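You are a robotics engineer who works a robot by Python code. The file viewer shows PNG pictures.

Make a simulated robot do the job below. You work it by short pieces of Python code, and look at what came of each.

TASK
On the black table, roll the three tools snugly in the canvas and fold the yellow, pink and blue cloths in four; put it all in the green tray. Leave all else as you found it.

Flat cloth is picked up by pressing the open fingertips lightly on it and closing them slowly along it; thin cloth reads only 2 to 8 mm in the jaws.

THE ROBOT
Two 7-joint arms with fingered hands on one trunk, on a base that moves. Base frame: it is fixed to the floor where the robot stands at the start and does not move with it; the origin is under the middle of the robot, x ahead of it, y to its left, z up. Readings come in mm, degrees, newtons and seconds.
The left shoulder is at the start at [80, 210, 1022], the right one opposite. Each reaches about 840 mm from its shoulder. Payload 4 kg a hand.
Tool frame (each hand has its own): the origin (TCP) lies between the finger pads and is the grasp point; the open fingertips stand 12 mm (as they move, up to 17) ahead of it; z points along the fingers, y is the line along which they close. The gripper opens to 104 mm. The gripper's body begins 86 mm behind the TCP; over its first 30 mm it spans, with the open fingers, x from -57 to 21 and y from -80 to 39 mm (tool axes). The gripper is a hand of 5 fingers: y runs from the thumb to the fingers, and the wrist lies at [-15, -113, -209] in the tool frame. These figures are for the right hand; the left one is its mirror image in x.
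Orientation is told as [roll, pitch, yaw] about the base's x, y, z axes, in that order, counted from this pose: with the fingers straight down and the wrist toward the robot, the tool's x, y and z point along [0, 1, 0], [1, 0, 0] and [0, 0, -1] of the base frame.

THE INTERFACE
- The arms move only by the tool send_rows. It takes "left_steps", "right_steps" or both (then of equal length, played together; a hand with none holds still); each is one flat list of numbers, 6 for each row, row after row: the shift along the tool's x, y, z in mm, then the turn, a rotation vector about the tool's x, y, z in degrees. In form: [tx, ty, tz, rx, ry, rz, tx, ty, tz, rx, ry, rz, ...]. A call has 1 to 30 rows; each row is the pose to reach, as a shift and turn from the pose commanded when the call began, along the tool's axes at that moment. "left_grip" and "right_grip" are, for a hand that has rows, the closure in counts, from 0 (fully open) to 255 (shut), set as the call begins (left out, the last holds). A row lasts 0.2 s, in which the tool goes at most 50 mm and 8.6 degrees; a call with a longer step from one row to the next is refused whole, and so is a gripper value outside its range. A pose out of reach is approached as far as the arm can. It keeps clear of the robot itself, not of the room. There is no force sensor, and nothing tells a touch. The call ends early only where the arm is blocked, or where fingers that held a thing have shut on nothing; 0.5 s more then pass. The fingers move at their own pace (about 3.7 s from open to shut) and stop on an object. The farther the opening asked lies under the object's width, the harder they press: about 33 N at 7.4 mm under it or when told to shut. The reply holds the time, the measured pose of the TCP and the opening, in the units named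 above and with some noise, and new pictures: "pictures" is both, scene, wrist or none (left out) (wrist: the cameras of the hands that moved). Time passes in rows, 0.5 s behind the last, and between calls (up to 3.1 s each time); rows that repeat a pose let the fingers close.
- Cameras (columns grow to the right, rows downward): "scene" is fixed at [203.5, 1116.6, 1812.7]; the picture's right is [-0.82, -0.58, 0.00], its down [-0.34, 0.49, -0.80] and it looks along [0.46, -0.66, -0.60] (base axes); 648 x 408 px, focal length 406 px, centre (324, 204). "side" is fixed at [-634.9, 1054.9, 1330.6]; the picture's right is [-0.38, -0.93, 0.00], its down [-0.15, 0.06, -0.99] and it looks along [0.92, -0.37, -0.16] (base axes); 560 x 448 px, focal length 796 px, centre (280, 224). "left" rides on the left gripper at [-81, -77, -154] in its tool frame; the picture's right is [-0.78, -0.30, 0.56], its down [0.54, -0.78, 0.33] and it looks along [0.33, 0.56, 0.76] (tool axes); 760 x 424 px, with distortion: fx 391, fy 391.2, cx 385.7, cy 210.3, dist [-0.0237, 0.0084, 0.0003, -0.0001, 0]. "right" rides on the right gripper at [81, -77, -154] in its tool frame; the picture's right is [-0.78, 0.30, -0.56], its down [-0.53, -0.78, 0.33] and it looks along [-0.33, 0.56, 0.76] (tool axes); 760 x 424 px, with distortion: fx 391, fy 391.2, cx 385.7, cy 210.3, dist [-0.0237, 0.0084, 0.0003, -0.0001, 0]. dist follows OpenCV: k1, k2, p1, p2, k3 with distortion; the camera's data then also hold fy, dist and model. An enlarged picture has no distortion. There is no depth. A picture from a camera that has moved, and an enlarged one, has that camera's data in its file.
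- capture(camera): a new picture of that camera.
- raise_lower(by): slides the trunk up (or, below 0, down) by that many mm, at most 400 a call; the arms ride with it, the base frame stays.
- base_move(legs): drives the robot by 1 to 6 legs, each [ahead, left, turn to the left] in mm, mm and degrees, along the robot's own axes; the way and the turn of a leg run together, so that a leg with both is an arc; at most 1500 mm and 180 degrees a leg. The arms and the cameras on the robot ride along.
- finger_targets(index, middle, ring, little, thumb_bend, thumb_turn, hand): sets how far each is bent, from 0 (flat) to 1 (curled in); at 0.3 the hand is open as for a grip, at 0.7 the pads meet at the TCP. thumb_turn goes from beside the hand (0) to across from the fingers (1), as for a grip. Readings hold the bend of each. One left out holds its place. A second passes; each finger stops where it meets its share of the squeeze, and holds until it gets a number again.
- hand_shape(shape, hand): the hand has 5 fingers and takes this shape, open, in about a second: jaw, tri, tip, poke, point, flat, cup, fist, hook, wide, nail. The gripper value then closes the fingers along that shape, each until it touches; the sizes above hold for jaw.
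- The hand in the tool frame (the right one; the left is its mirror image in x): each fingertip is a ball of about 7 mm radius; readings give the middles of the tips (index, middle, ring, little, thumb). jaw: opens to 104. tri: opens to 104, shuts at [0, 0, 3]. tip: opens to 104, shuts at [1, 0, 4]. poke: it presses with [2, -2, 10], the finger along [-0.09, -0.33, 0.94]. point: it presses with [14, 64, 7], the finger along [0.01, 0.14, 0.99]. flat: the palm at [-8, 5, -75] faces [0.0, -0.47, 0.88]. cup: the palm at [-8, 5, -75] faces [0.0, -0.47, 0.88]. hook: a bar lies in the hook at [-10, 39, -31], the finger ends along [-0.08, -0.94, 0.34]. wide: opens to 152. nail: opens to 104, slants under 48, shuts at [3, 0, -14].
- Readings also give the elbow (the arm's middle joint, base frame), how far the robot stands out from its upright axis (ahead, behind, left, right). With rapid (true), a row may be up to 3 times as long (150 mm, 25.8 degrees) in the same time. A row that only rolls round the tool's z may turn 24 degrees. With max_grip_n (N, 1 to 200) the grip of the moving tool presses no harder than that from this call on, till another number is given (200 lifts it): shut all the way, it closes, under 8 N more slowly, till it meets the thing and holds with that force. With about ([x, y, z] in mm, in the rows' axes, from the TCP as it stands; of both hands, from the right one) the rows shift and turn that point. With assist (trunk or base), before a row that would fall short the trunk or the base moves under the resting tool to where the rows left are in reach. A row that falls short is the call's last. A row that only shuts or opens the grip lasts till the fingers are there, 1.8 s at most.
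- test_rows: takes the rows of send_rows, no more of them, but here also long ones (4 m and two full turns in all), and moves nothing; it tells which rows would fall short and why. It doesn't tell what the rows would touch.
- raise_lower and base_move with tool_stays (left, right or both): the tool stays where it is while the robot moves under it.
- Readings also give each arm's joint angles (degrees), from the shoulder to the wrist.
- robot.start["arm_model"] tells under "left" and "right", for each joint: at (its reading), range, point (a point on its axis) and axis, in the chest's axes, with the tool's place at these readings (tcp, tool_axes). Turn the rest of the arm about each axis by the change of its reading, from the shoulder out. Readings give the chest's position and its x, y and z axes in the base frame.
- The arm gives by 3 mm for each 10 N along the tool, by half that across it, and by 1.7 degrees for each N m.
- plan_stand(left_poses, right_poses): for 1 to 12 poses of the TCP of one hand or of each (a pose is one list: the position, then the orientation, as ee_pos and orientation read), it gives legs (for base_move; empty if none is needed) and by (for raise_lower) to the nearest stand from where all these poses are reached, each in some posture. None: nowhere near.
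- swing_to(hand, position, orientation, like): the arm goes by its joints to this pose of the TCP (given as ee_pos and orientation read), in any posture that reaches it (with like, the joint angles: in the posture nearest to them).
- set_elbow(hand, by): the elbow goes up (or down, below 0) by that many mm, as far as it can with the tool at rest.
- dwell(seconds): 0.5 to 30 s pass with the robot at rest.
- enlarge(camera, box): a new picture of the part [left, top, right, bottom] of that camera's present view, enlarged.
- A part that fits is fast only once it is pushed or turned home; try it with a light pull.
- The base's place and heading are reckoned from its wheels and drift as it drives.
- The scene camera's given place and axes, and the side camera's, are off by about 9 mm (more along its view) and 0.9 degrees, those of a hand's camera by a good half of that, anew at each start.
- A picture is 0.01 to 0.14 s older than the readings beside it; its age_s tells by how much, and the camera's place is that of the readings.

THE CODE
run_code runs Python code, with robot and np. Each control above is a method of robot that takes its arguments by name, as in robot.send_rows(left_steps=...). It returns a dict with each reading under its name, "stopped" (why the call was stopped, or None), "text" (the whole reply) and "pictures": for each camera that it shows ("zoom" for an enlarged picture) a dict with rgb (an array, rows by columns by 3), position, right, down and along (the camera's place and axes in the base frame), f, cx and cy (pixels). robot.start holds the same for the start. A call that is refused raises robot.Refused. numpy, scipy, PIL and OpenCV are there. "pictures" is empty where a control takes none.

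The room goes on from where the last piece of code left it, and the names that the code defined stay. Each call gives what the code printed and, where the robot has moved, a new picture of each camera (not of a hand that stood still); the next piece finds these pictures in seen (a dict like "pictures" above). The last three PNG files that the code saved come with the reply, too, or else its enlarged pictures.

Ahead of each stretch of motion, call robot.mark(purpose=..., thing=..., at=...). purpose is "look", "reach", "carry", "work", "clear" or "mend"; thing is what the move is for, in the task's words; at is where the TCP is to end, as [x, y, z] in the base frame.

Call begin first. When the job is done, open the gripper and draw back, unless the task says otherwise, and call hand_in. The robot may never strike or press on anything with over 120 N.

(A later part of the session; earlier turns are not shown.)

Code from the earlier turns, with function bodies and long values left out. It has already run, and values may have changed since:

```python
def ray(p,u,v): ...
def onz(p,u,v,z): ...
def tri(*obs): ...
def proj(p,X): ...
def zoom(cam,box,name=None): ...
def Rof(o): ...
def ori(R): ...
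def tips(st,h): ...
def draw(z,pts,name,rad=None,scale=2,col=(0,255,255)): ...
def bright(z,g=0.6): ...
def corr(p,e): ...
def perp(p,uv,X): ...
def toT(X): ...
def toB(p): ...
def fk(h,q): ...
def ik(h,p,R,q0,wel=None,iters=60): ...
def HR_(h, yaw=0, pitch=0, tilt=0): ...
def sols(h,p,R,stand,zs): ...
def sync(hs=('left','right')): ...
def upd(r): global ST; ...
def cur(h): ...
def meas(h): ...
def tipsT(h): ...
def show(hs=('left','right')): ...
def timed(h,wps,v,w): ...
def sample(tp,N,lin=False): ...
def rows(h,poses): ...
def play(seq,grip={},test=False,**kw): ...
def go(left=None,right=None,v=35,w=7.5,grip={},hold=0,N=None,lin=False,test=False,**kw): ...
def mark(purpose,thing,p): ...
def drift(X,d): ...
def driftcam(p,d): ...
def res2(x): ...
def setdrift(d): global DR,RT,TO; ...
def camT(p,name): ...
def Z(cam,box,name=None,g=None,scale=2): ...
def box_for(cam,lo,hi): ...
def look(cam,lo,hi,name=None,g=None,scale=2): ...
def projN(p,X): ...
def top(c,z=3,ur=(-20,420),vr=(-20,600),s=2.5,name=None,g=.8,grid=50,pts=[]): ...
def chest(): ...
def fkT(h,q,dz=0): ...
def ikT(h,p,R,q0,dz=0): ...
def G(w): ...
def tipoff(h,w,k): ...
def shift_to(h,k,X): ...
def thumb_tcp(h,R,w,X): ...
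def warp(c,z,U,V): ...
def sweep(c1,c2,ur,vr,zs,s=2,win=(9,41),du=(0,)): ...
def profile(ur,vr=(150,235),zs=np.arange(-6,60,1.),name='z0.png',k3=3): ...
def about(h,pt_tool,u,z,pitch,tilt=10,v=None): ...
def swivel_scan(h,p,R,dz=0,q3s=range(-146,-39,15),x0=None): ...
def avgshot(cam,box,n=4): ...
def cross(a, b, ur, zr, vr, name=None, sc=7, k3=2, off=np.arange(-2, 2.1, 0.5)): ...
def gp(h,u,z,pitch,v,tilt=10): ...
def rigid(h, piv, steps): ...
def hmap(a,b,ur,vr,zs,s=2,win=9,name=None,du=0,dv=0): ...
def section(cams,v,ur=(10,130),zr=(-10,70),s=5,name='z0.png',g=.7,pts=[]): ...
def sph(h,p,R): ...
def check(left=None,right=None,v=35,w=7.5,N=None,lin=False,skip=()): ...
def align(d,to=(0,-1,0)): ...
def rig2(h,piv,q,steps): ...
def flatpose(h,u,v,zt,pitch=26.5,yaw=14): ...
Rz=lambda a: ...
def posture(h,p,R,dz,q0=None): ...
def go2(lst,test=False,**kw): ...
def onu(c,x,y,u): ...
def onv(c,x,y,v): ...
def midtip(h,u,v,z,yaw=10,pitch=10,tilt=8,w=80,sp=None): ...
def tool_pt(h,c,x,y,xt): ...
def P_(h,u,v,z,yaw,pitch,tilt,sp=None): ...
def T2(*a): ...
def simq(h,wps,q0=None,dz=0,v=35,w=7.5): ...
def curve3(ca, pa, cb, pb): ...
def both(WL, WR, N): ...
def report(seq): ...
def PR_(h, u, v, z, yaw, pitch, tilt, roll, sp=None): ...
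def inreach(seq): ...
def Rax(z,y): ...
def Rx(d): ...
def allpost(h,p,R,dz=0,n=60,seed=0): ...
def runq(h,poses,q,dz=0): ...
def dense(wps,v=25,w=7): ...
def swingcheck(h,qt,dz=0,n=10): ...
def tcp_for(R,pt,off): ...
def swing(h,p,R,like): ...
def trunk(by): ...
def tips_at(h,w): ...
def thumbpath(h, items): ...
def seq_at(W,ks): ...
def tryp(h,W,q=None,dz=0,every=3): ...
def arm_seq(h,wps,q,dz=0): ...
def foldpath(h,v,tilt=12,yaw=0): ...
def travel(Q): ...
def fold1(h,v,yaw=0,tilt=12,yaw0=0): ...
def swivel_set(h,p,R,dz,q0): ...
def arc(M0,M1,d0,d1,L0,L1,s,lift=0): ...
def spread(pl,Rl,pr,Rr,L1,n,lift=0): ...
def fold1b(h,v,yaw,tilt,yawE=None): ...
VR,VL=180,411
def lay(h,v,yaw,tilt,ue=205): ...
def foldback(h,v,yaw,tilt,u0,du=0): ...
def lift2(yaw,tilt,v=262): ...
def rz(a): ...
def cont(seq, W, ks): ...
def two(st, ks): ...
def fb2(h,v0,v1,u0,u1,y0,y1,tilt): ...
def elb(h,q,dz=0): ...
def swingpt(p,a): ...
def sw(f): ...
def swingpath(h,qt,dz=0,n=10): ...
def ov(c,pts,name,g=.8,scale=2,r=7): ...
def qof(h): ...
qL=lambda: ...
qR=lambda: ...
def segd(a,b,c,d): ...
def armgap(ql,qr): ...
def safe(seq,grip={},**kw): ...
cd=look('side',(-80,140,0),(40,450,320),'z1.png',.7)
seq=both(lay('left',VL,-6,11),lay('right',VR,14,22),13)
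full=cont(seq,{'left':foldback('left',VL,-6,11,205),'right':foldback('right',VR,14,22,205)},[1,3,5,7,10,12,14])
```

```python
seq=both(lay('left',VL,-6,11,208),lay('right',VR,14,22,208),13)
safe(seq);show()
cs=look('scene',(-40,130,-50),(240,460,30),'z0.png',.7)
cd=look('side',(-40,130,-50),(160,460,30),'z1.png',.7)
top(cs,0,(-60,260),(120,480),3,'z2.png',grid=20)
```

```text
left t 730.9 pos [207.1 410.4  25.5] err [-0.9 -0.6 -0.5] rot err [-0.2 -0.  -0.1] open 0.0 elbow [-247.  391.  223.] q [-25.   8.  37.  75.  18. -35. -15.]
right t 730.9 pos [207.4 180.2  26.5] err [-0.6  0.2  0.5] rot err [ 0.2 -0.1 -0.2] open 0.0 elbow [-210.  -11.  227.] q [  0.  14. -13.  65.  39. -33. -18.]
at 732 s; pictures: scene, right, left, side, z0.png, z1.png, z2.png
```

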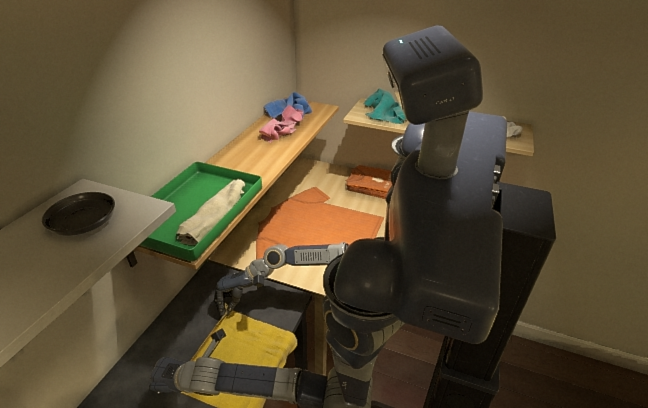

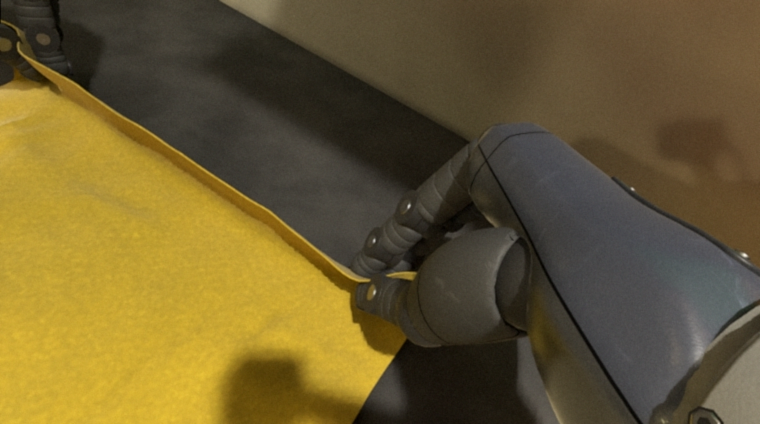

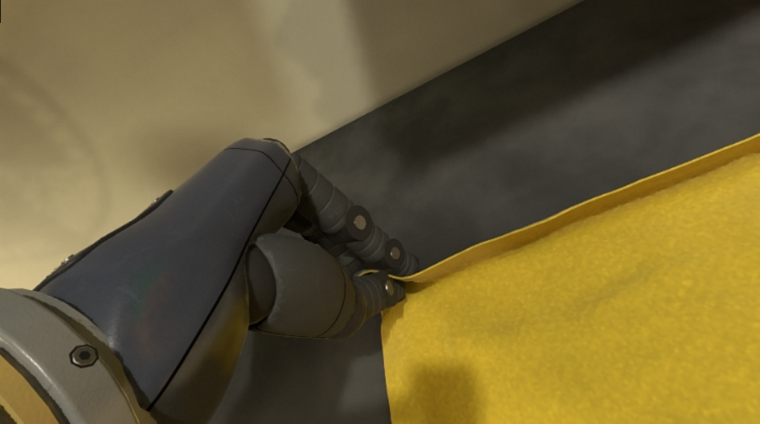

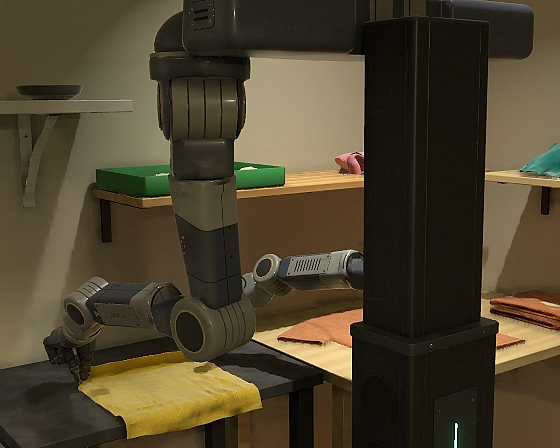

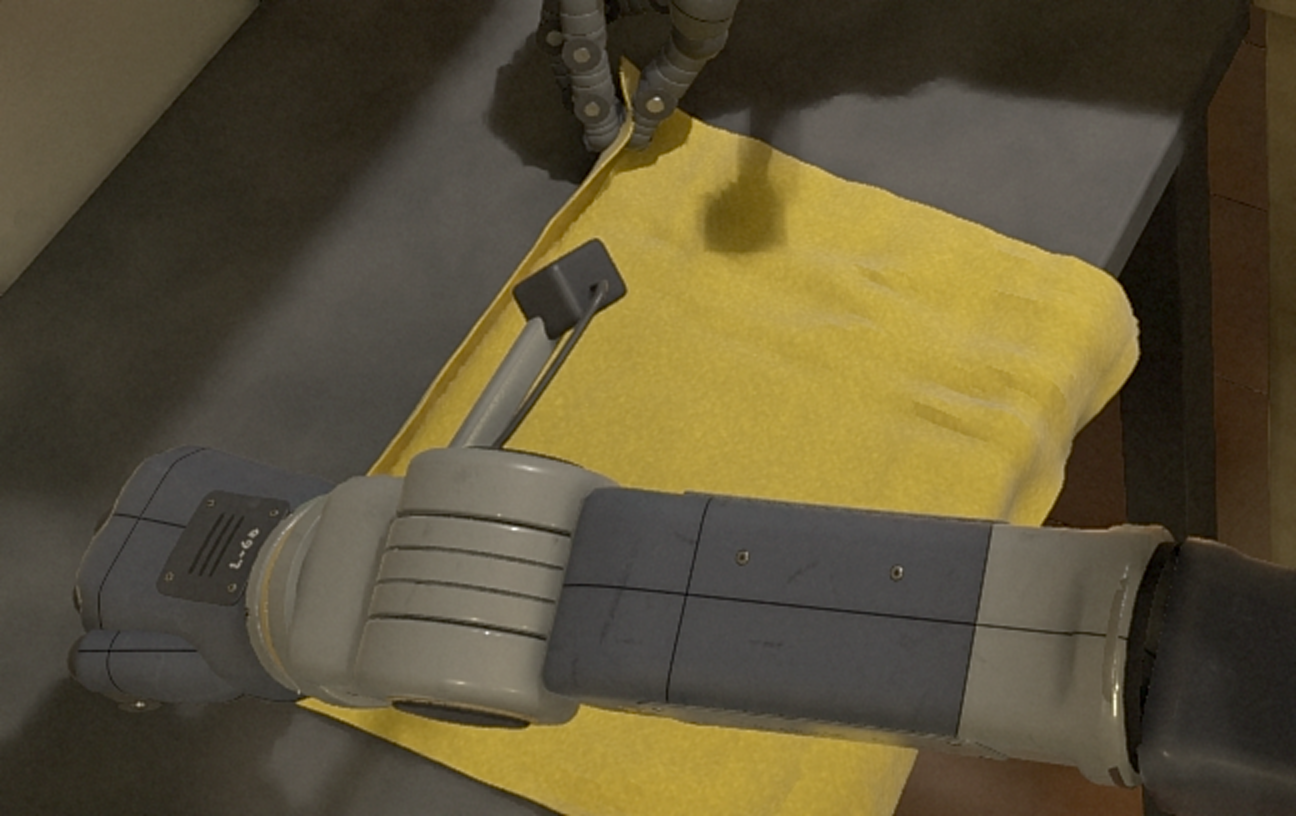

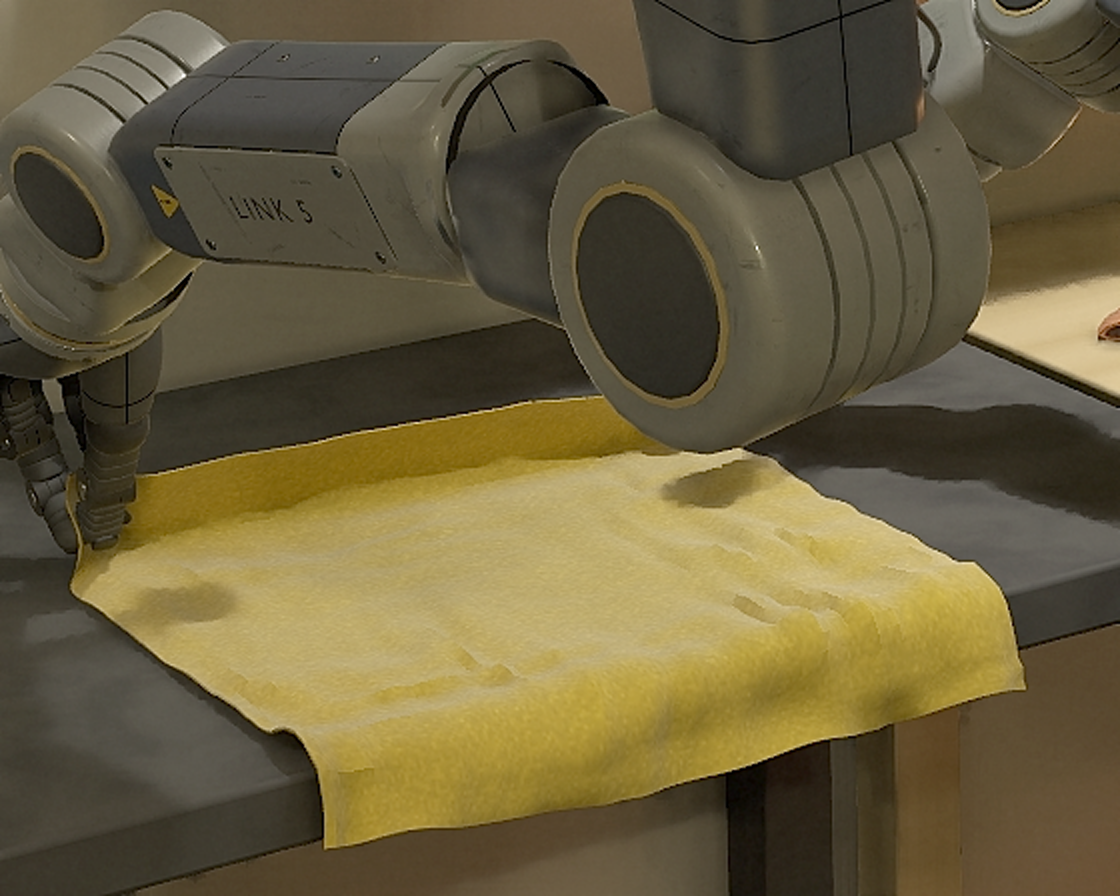

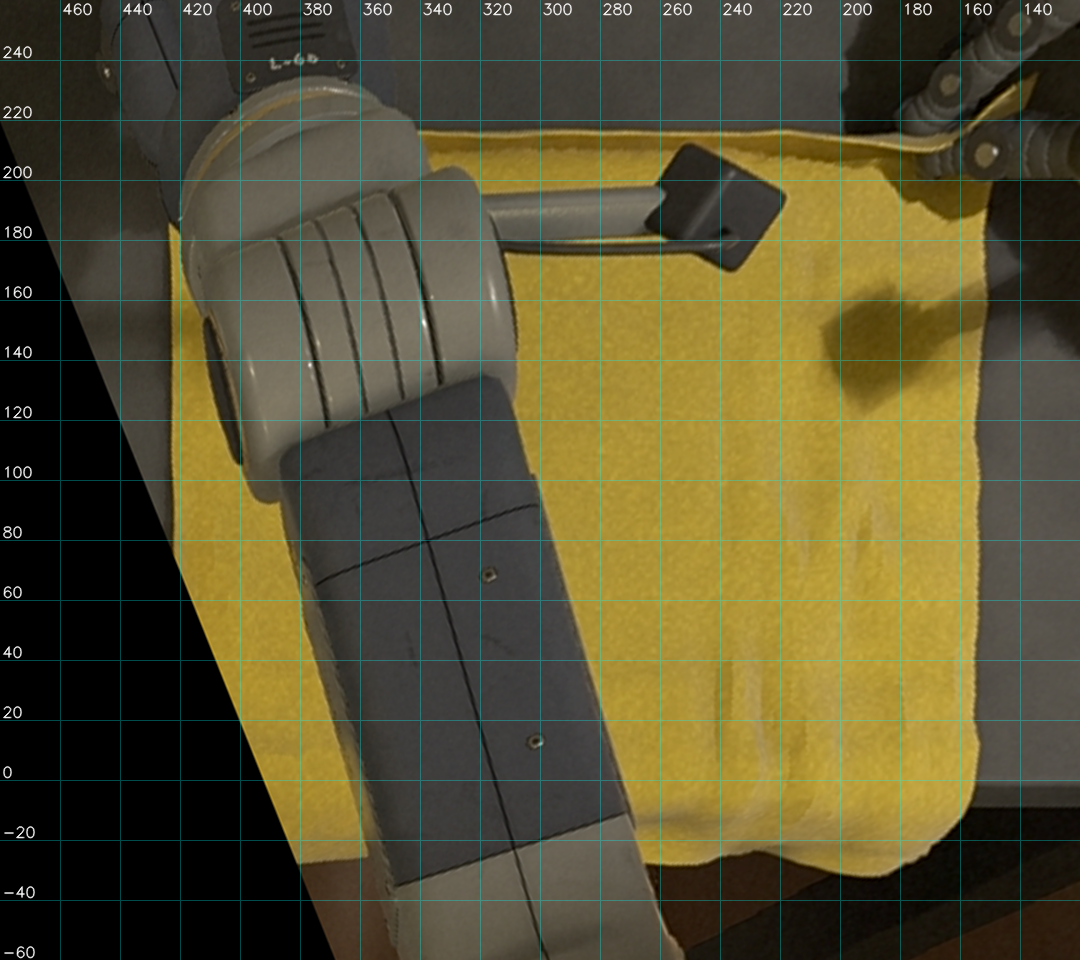

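```python
def edge_len(c,pts,v):
    P=np.array([onv(c,x/2,y/2,v) for x,y in pts]);return P.round(),np.linalg.norm(np.diff(P,axis=0),axis=1).sum().round()
print(edge_len(cd,[(275,730),(298,737),(315,765),(322,800),(325,848)],423))
print(edge_len(cd,[(950,560),(978,565),(1003,595),(1015,640),(1025,688)],154))
print(onu(cd,325/2,848/2,-16).round(),onu(cd,1025/2,688/2,-18).round())
```

```text
(array([[ 18., 423.,   8.],
       [ -0., 423.,  11.],
       [-13., 423.,   6.],
       [-17., 423.,  -4.],
       [-18., 423., -20.]]), np.float64(58.0))
(array([[ 32., 154.,   2.],
       [ 14., 154.,   5.],
       [ -2., 154.,  -1.],
       [-10., 154., -15.],
       [-16., 154., -31.]]), np.float64(69.0))
[-16. 422. -21.] [-18. 155. -30.]
at 732 s; pictures: none, as the robot has not moved
```

```python
def fb3(h,v0,v1,u0,u1,y0,y1,tilt,z1=23,p1=40):
    out=[]
    for (u,z,pit) in [(205,30,12),(195,54,14),(160,88,18),(107,98,24),(52,68,32),(16,38,38),(2,z1,p1)]:
        f=(205-u)/203.
        out.append(P_(h,u0+(u1-u0)*f,v0+(v1-v0)*f,z,y0+(y1-y0)*f,pit,tilt))
    return out
W={'left':[P_('left',229,VL,26,-6,12,11)]+fb3('left',VL,VL,229,5,-6,-6,11)[1:],'right':[P_('right',228,VR,26,14,12,22)]+fb3('right',VR,VR,228,3,14,12,20)[1:]}
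seq=seq_at(W,[3,5,7,9,12,14,16]);report(seq)
mark('work','yellow cloth: first fold',(4,295,23))
safe(seq);show()
cs=look('scene',(-40,130,-50),(160,460,30),'z0.png',.7)
cd=look('side',(-40,130,-50),(100,460,50),'z1.png',.7)
top(cs,4,(-60,180),(120,480),3,'z2.png',grid=20)
```

```text
rows 16 span 231 231 {'rtable': (36, 15, 8), 'ltable': (44, 15, 8)}
left t 735.6 pos [  4.4 411.   23.9] err [-0.6 -0.   0.9] rot err [ 0.  -0.1  0.2] open 0.0 elbow [-454.  455.  291.] q [-14. -36.   8.  84.   6.  30.   9.]
right t 735.6 pos [  2.  180.1  22.9] err [-1.   0.1 -0.1] rot err [-0.3  0.1 -0.1] open 0.0 elbow [-428.   33.  275.] q [  16.  -31.  -16.   79.  128.  -35. -134.]
at 736 s; pictures: scene, right, left, side, z0.png, z1.png, z2.png
```

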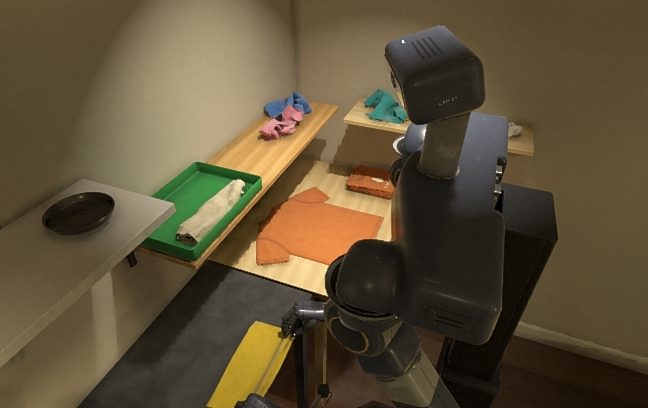

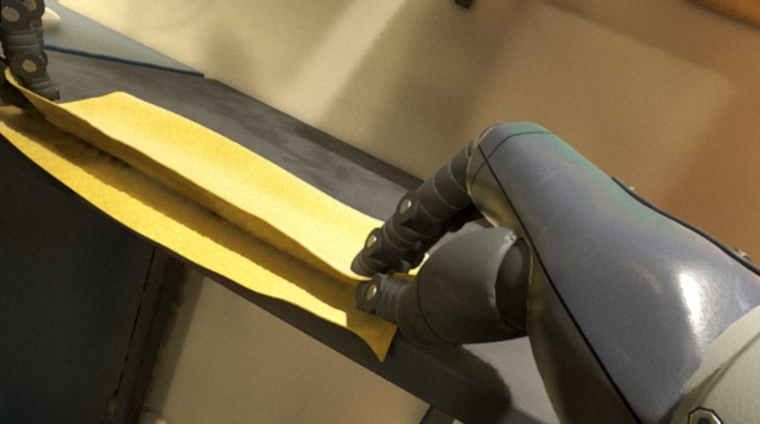

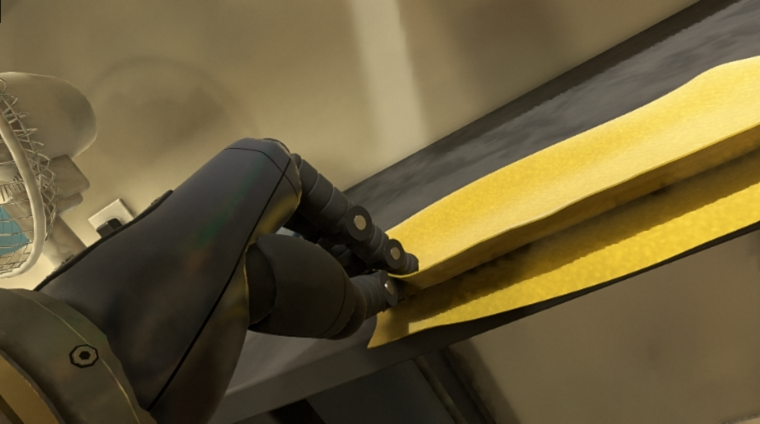

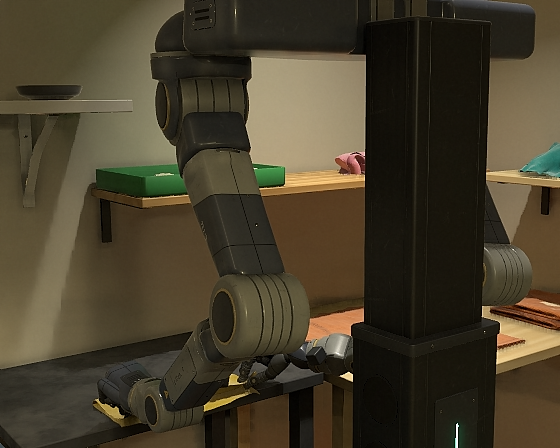

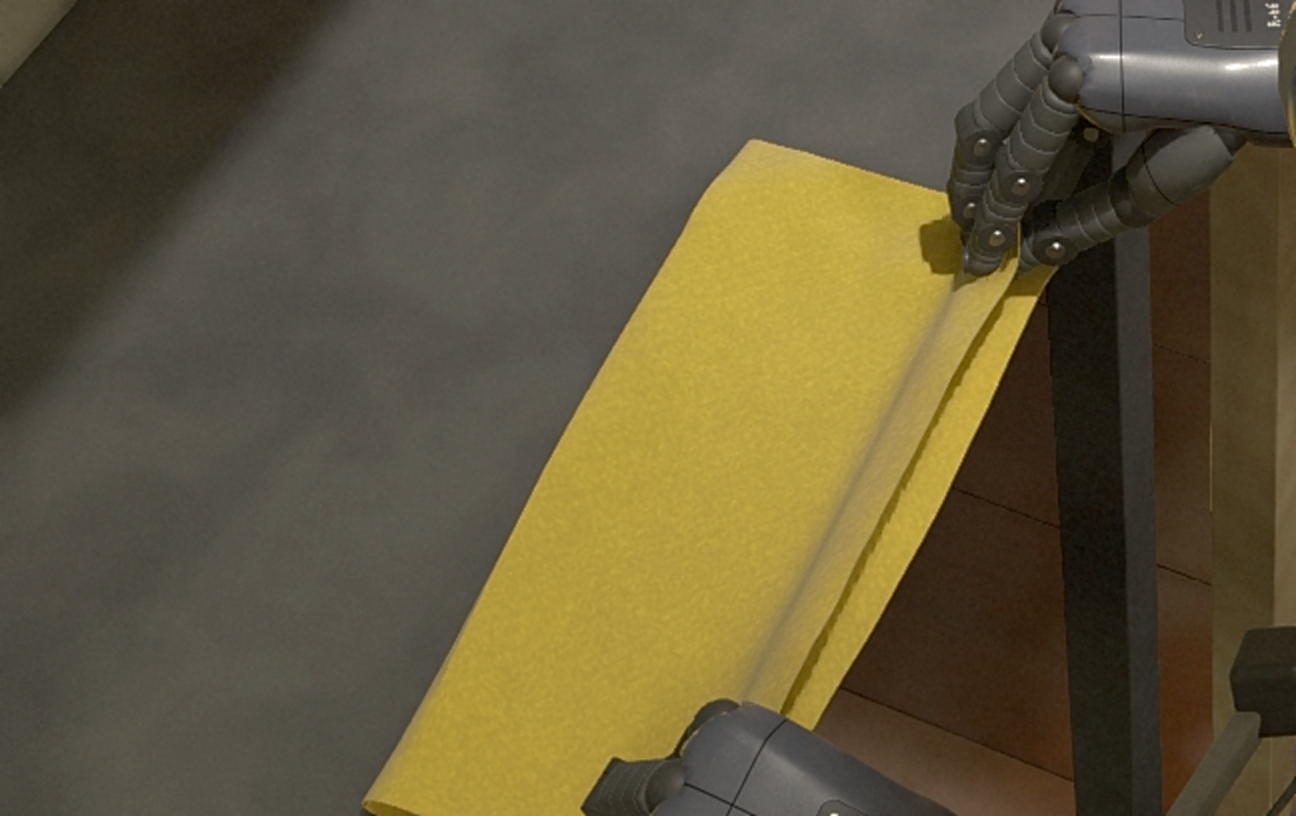

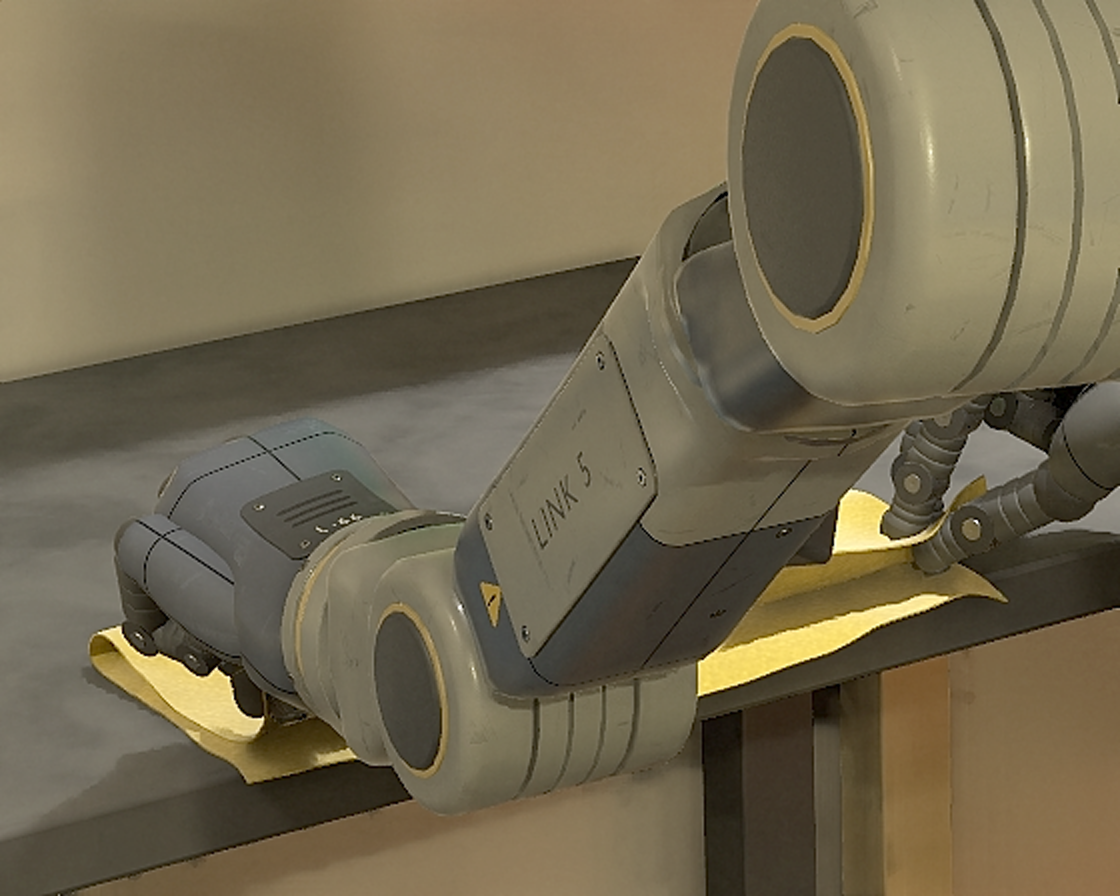

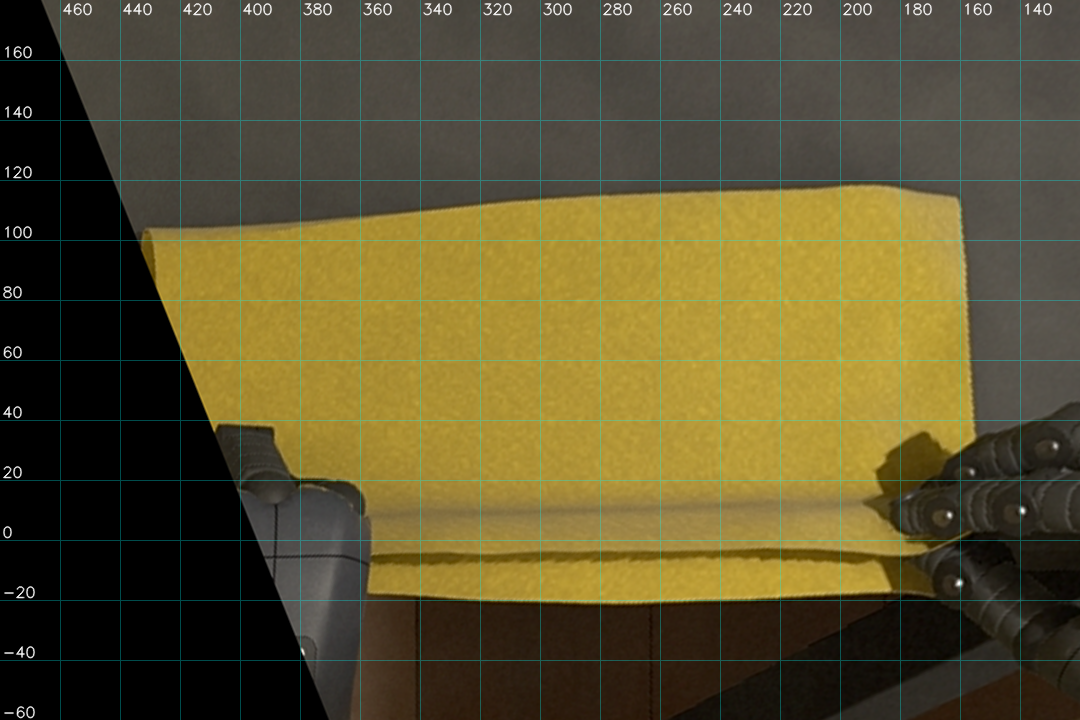

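```python
cl=look('left',(-30,380,-10),(30,440,40),'z0.png',.8)
cr=look('right',(-30,150,-10),(30,200,40),'z1.png',.8)
cd2=look('side',(-30,415,-10),(120,435,40),'z2.png',.7)
```

```text
at 736 s; pictures: z0.png, z1.png, z2.png
```

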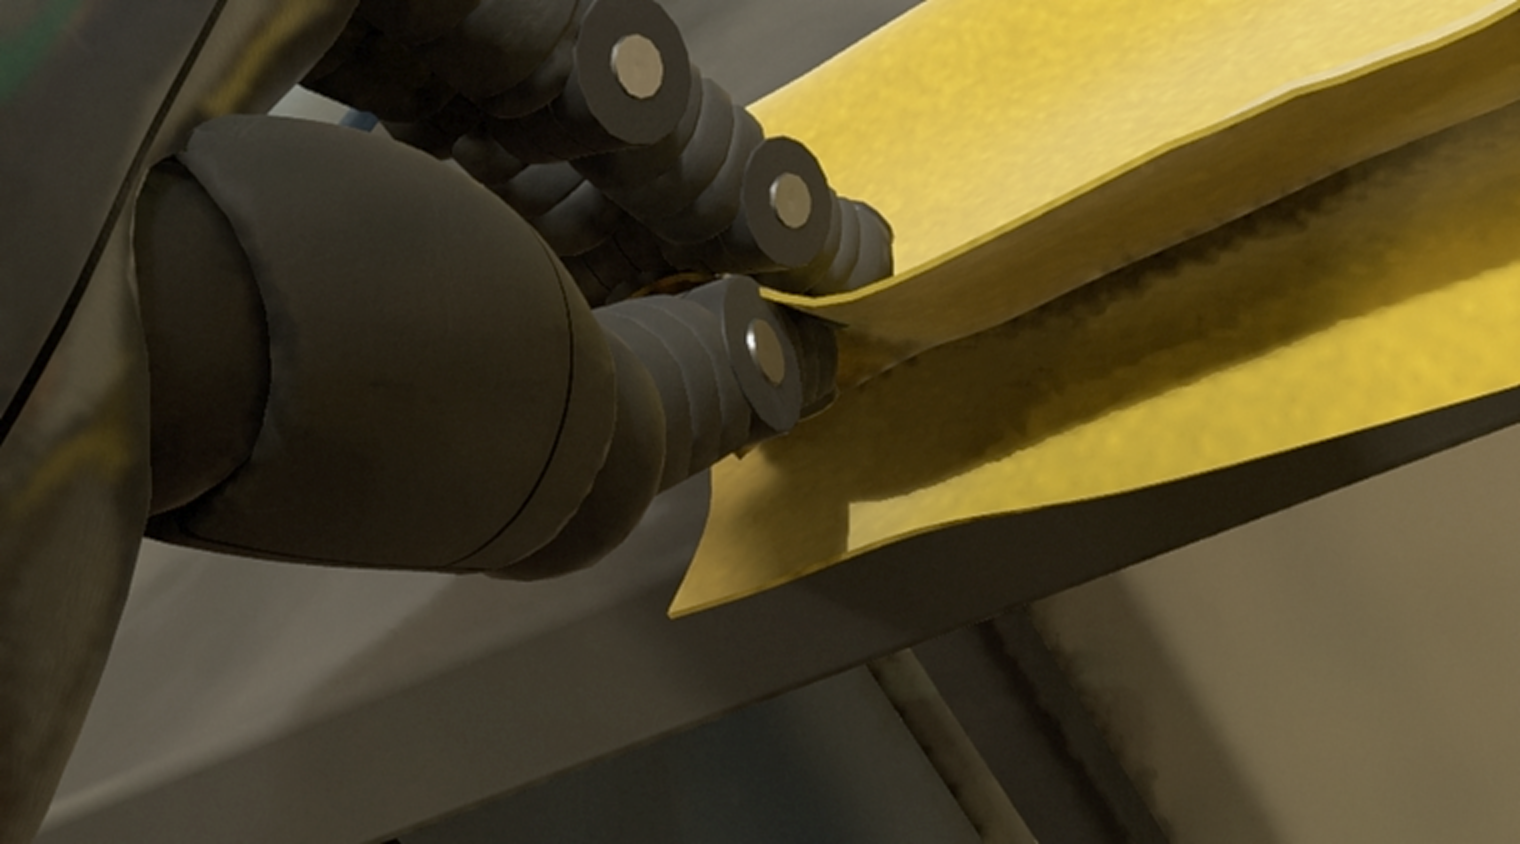

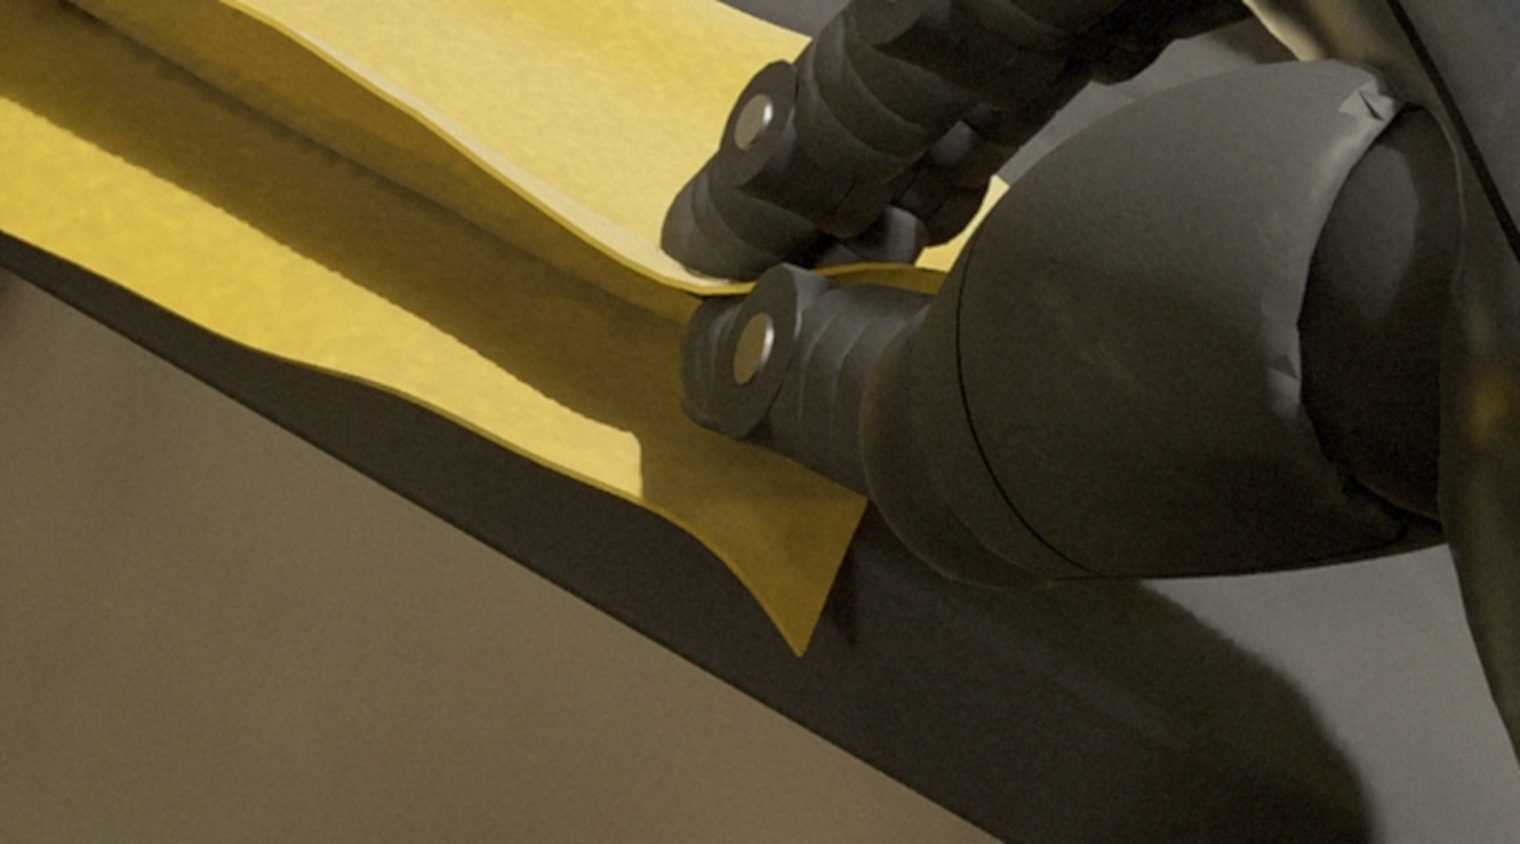

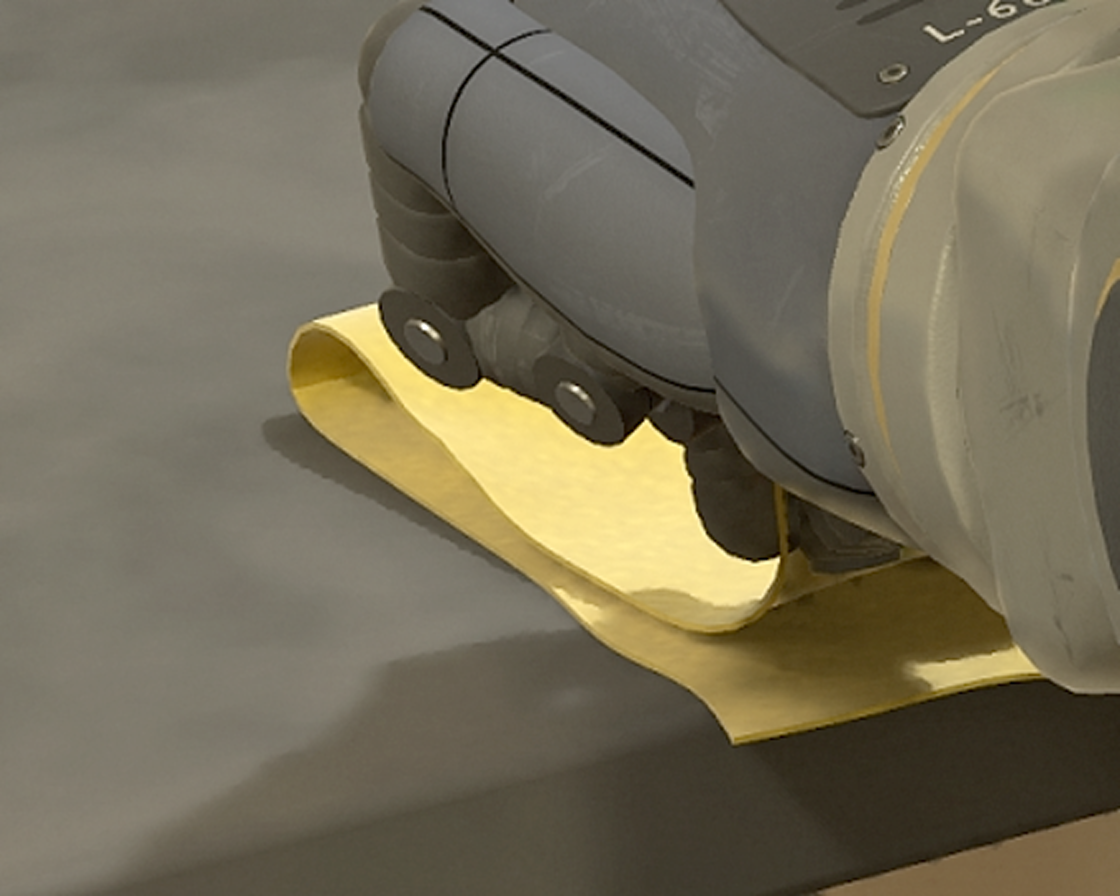

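```python
print('bl',T2((cl,672,612),(cd2,735,742)),'br',T2((cr,800,655),(cd,1007,601)))
for v in (423,429):
  print(edge_len(cd2,[(735,742),(690,690),(610,645),(545,585),(440,510),(330,440),(296,405),(288,370)],v))
  print(edge_len(cd2,[(288,370),(297,335),(315,323),(350,340),(385,390),(440,440),(500,515),(570,565),(650,615),(715,632),(765,608),(785,560),(780,490)],v))
print('tr',T2((cd,984,476),(cs,1018,222)))
print(onz(cs,755/2,140/2,8),onz(cs,366/2,800/2,14),onz(cs,946/2,192/2,6))
```

```text
bl (array([-13.3, 430.2,   1.3]), [1.3, 1.3]) br (array([-19.4, 161.1,  -2.4]), [0.0, 0.0])
(array([[  2., 423.,  -7.],
       [ 13., 423.,  -5.],
       [ 35., 423.,  -7.],
       [ 52., 423.,  -6.],
       [ 81., 423.,  -7.],
       [113., 423.,  -9.],
       [123., 423.,  -8.],
       [125., 423.,  -4.]]), np.float64(125.0))
(array([[125., 423.,  -4.],
       [121., 423.,   1.],
       [116., 423.,   4.],
       [105., 423.,   5.],
       [ 96., 423.,   3.],
       [ 80., 423.,   2.],
       [ 64., 423.,  -2.],
       [ 45., 423.,  -1.],
       [ 23., 423.,   0.],
       [  6., 423.,   4.],
       [ -7., 423.,  11.],
       [-13., 423.,  18.],
       [-12., 423.,  26.]]), np.float64(156.0))
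(array([[-12., 429.,  -1.],
       [ -1., 429.,   1.],
       [ 20., 429.,  -1.],
       [ 38., 429.,   0.],
       [ 66., 429.,  -1.],
       [ 98., 429.,  -3.],
       [107., 429.,  -2.],
       [109., 429.,   2.]]), np.float64(124.0))
(array([[109., 429.,   2.],
       [106., 429.,   7.],
       [101., 429.,  10.],
       [ 90., 429.,  12.],
       [ 81., 429.,   9.],
       [ 65., 429.,   8.],
       [ 49., 429.,   4.],
       [ 30., 429.,   5.],
       [  9., 429.,   6.],
       [ -8., 429.,  10.],
       [-21., 429.,  17.],
       [-26., 429.,  24.],
       [-26., 429.,  32.]]), np.float64(154.0))
tr (array([ -9.4, 170.2,  36.8]), [6.6, 6.6])
[110.8 163.1   8. ] [ 98.9 433.9  14. ] [ 33.6 155.8   6. ]
at 736 s; pictures: none, as the robot has not moved
```

```python
clf=robot.capture(camera='left');crf=robot.capture(camera='right')
cl=Z('left',[330,0,760,400],'z0.png',.9,2)
cr=Z('right',[0,40,460,380],'z1.png',.9,2)
cs=look('scene',(-40,380,-10),(130,440,30),'z2.png',.7)
```

```text
at 736 s; pictures: z0.png, z1.png, z2.png
```

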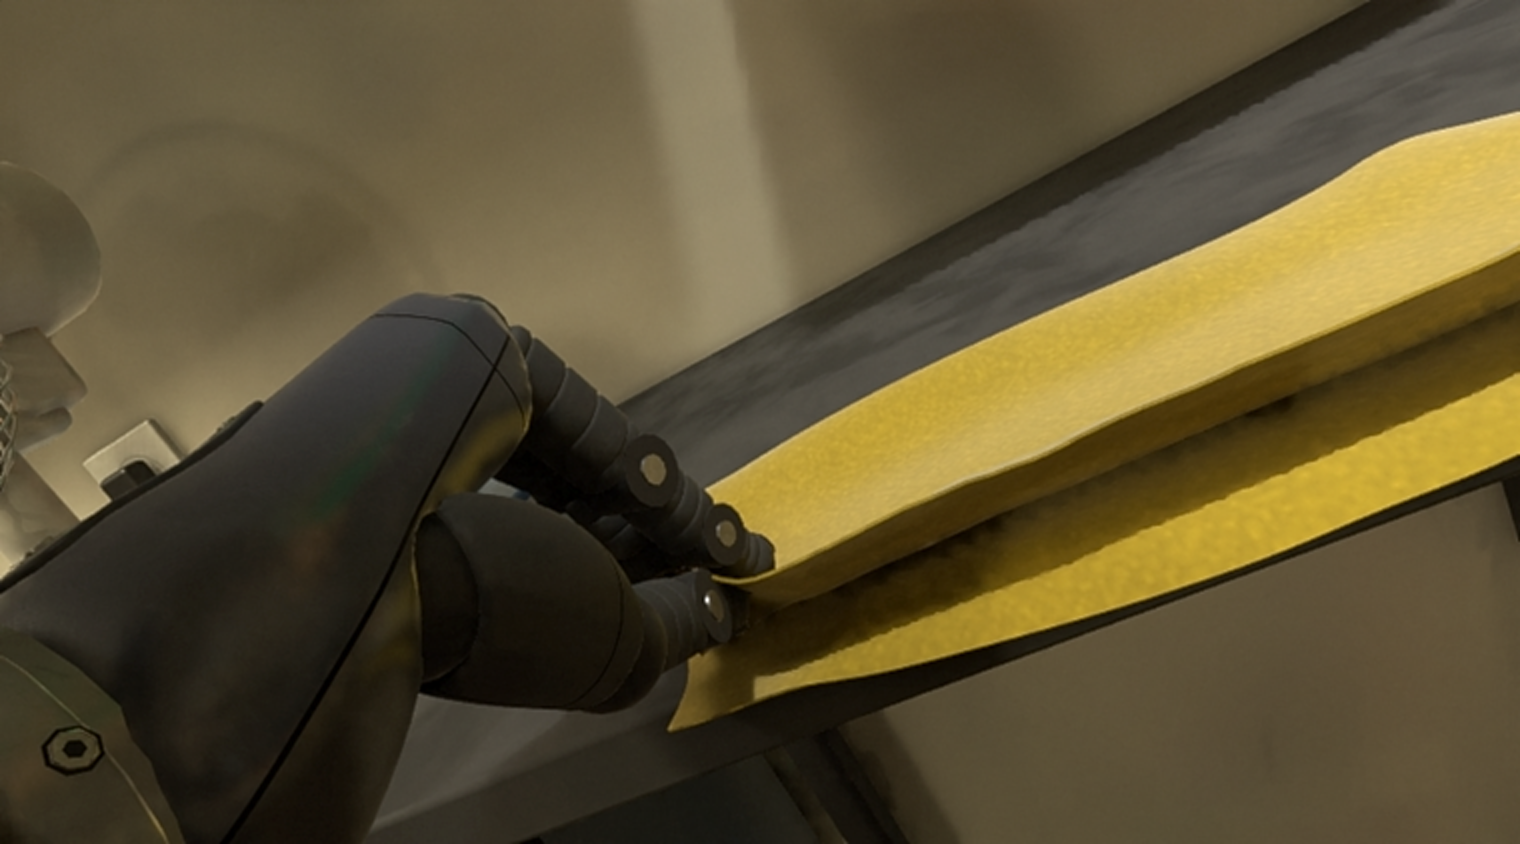

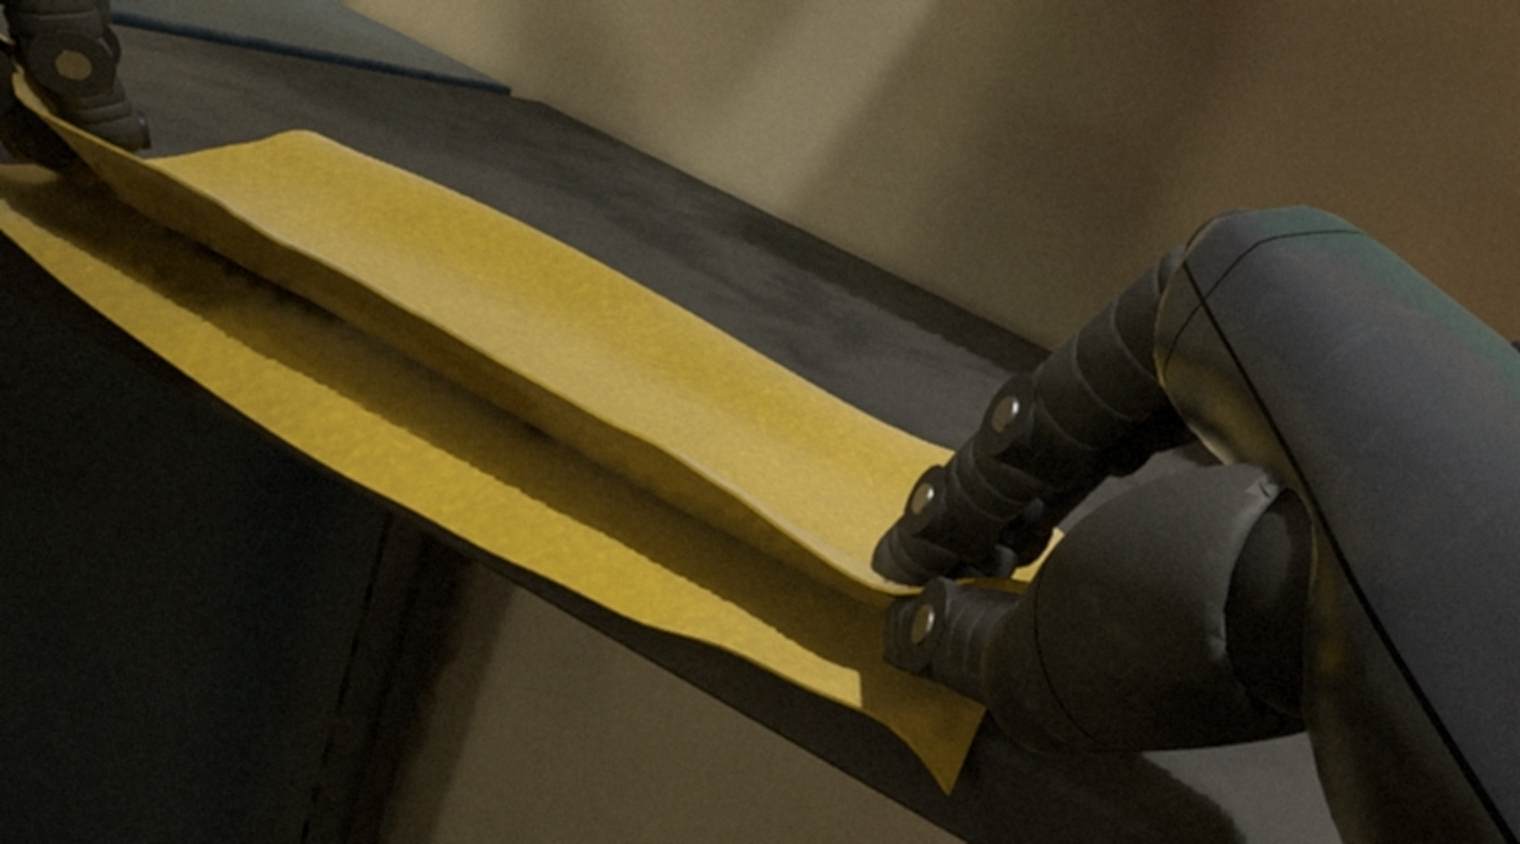

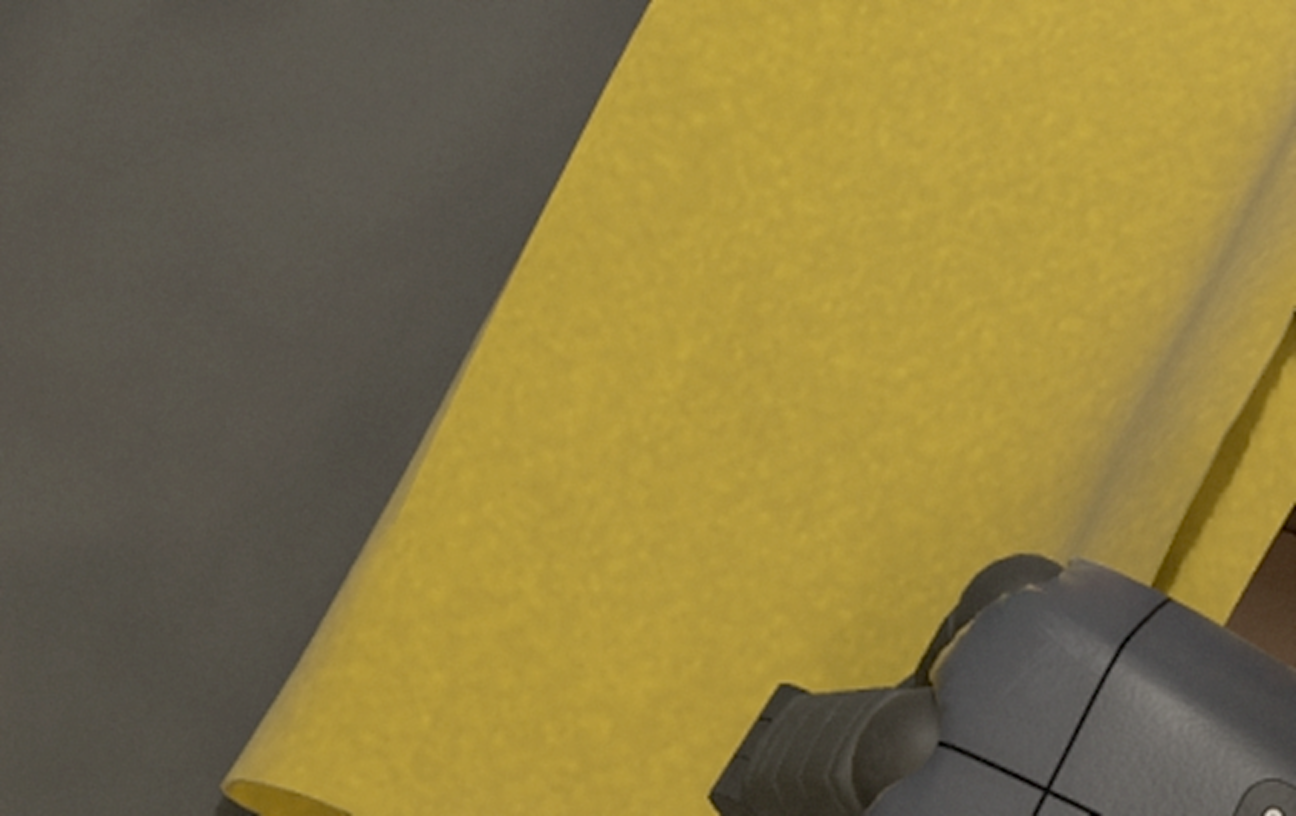

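```python
st=[(P_('left',45,410,68,-6,33,11),P_('right',22,180,48,13,35,20)),
    (P_('left',128,405,112,-6,24,11),P_('right',78,181,86,14,28,20)),
    (P_('left',75,411,76,-6,33,11),P_('right',48,181,62,13,33,20)),
    (P_('left',34,413,40,-6,41,11),P_('right',15,181,36,12,39,20)),
    (P_('left',16,413,22,-6,46,11),P_('right',1,181,21,12,43,20))]
seq=two(st,[3,7,10,12,14]);report(seq)
mark('mend','yellow cloth: even out the first fold',(8,297,22))
safe(seq);show()
cs=look('scene',(-40,130,-50),(160,460,30),'z0.png',.7)
cd2=look('side',(-30,415,-10),(120,435,40),'z1.png',.7)
top(cs,4,(-60,180),(120,480),3,'z2.png',grid=20)
```

```text
rows 14 span 231 233 {'rtable': (34, 13, 8), 'ltable': (40, 13, 8)}
left t 739.3 pos [ 15.8 411.9  23. ] err [-0.2 -1.1  1. ] rot err [ 0.  -0.3  0.2] open 0.0 elbow [-440.  454.  280.] q [-15. -32.   8.  77.   6.  39.   8.]
right t 739.3 pos [  1.8 181.   21.5] err [0.8 0.  0.5] rot err [-0.2 -0.3 -0.3] open 0.0 elbow [-315. -152.  265.] q [-71. -27.  10.  76.  54.  43. -20.]
at 739 s; pictures: scene, right, left, side, z0.png, z1.png, z2.png
```

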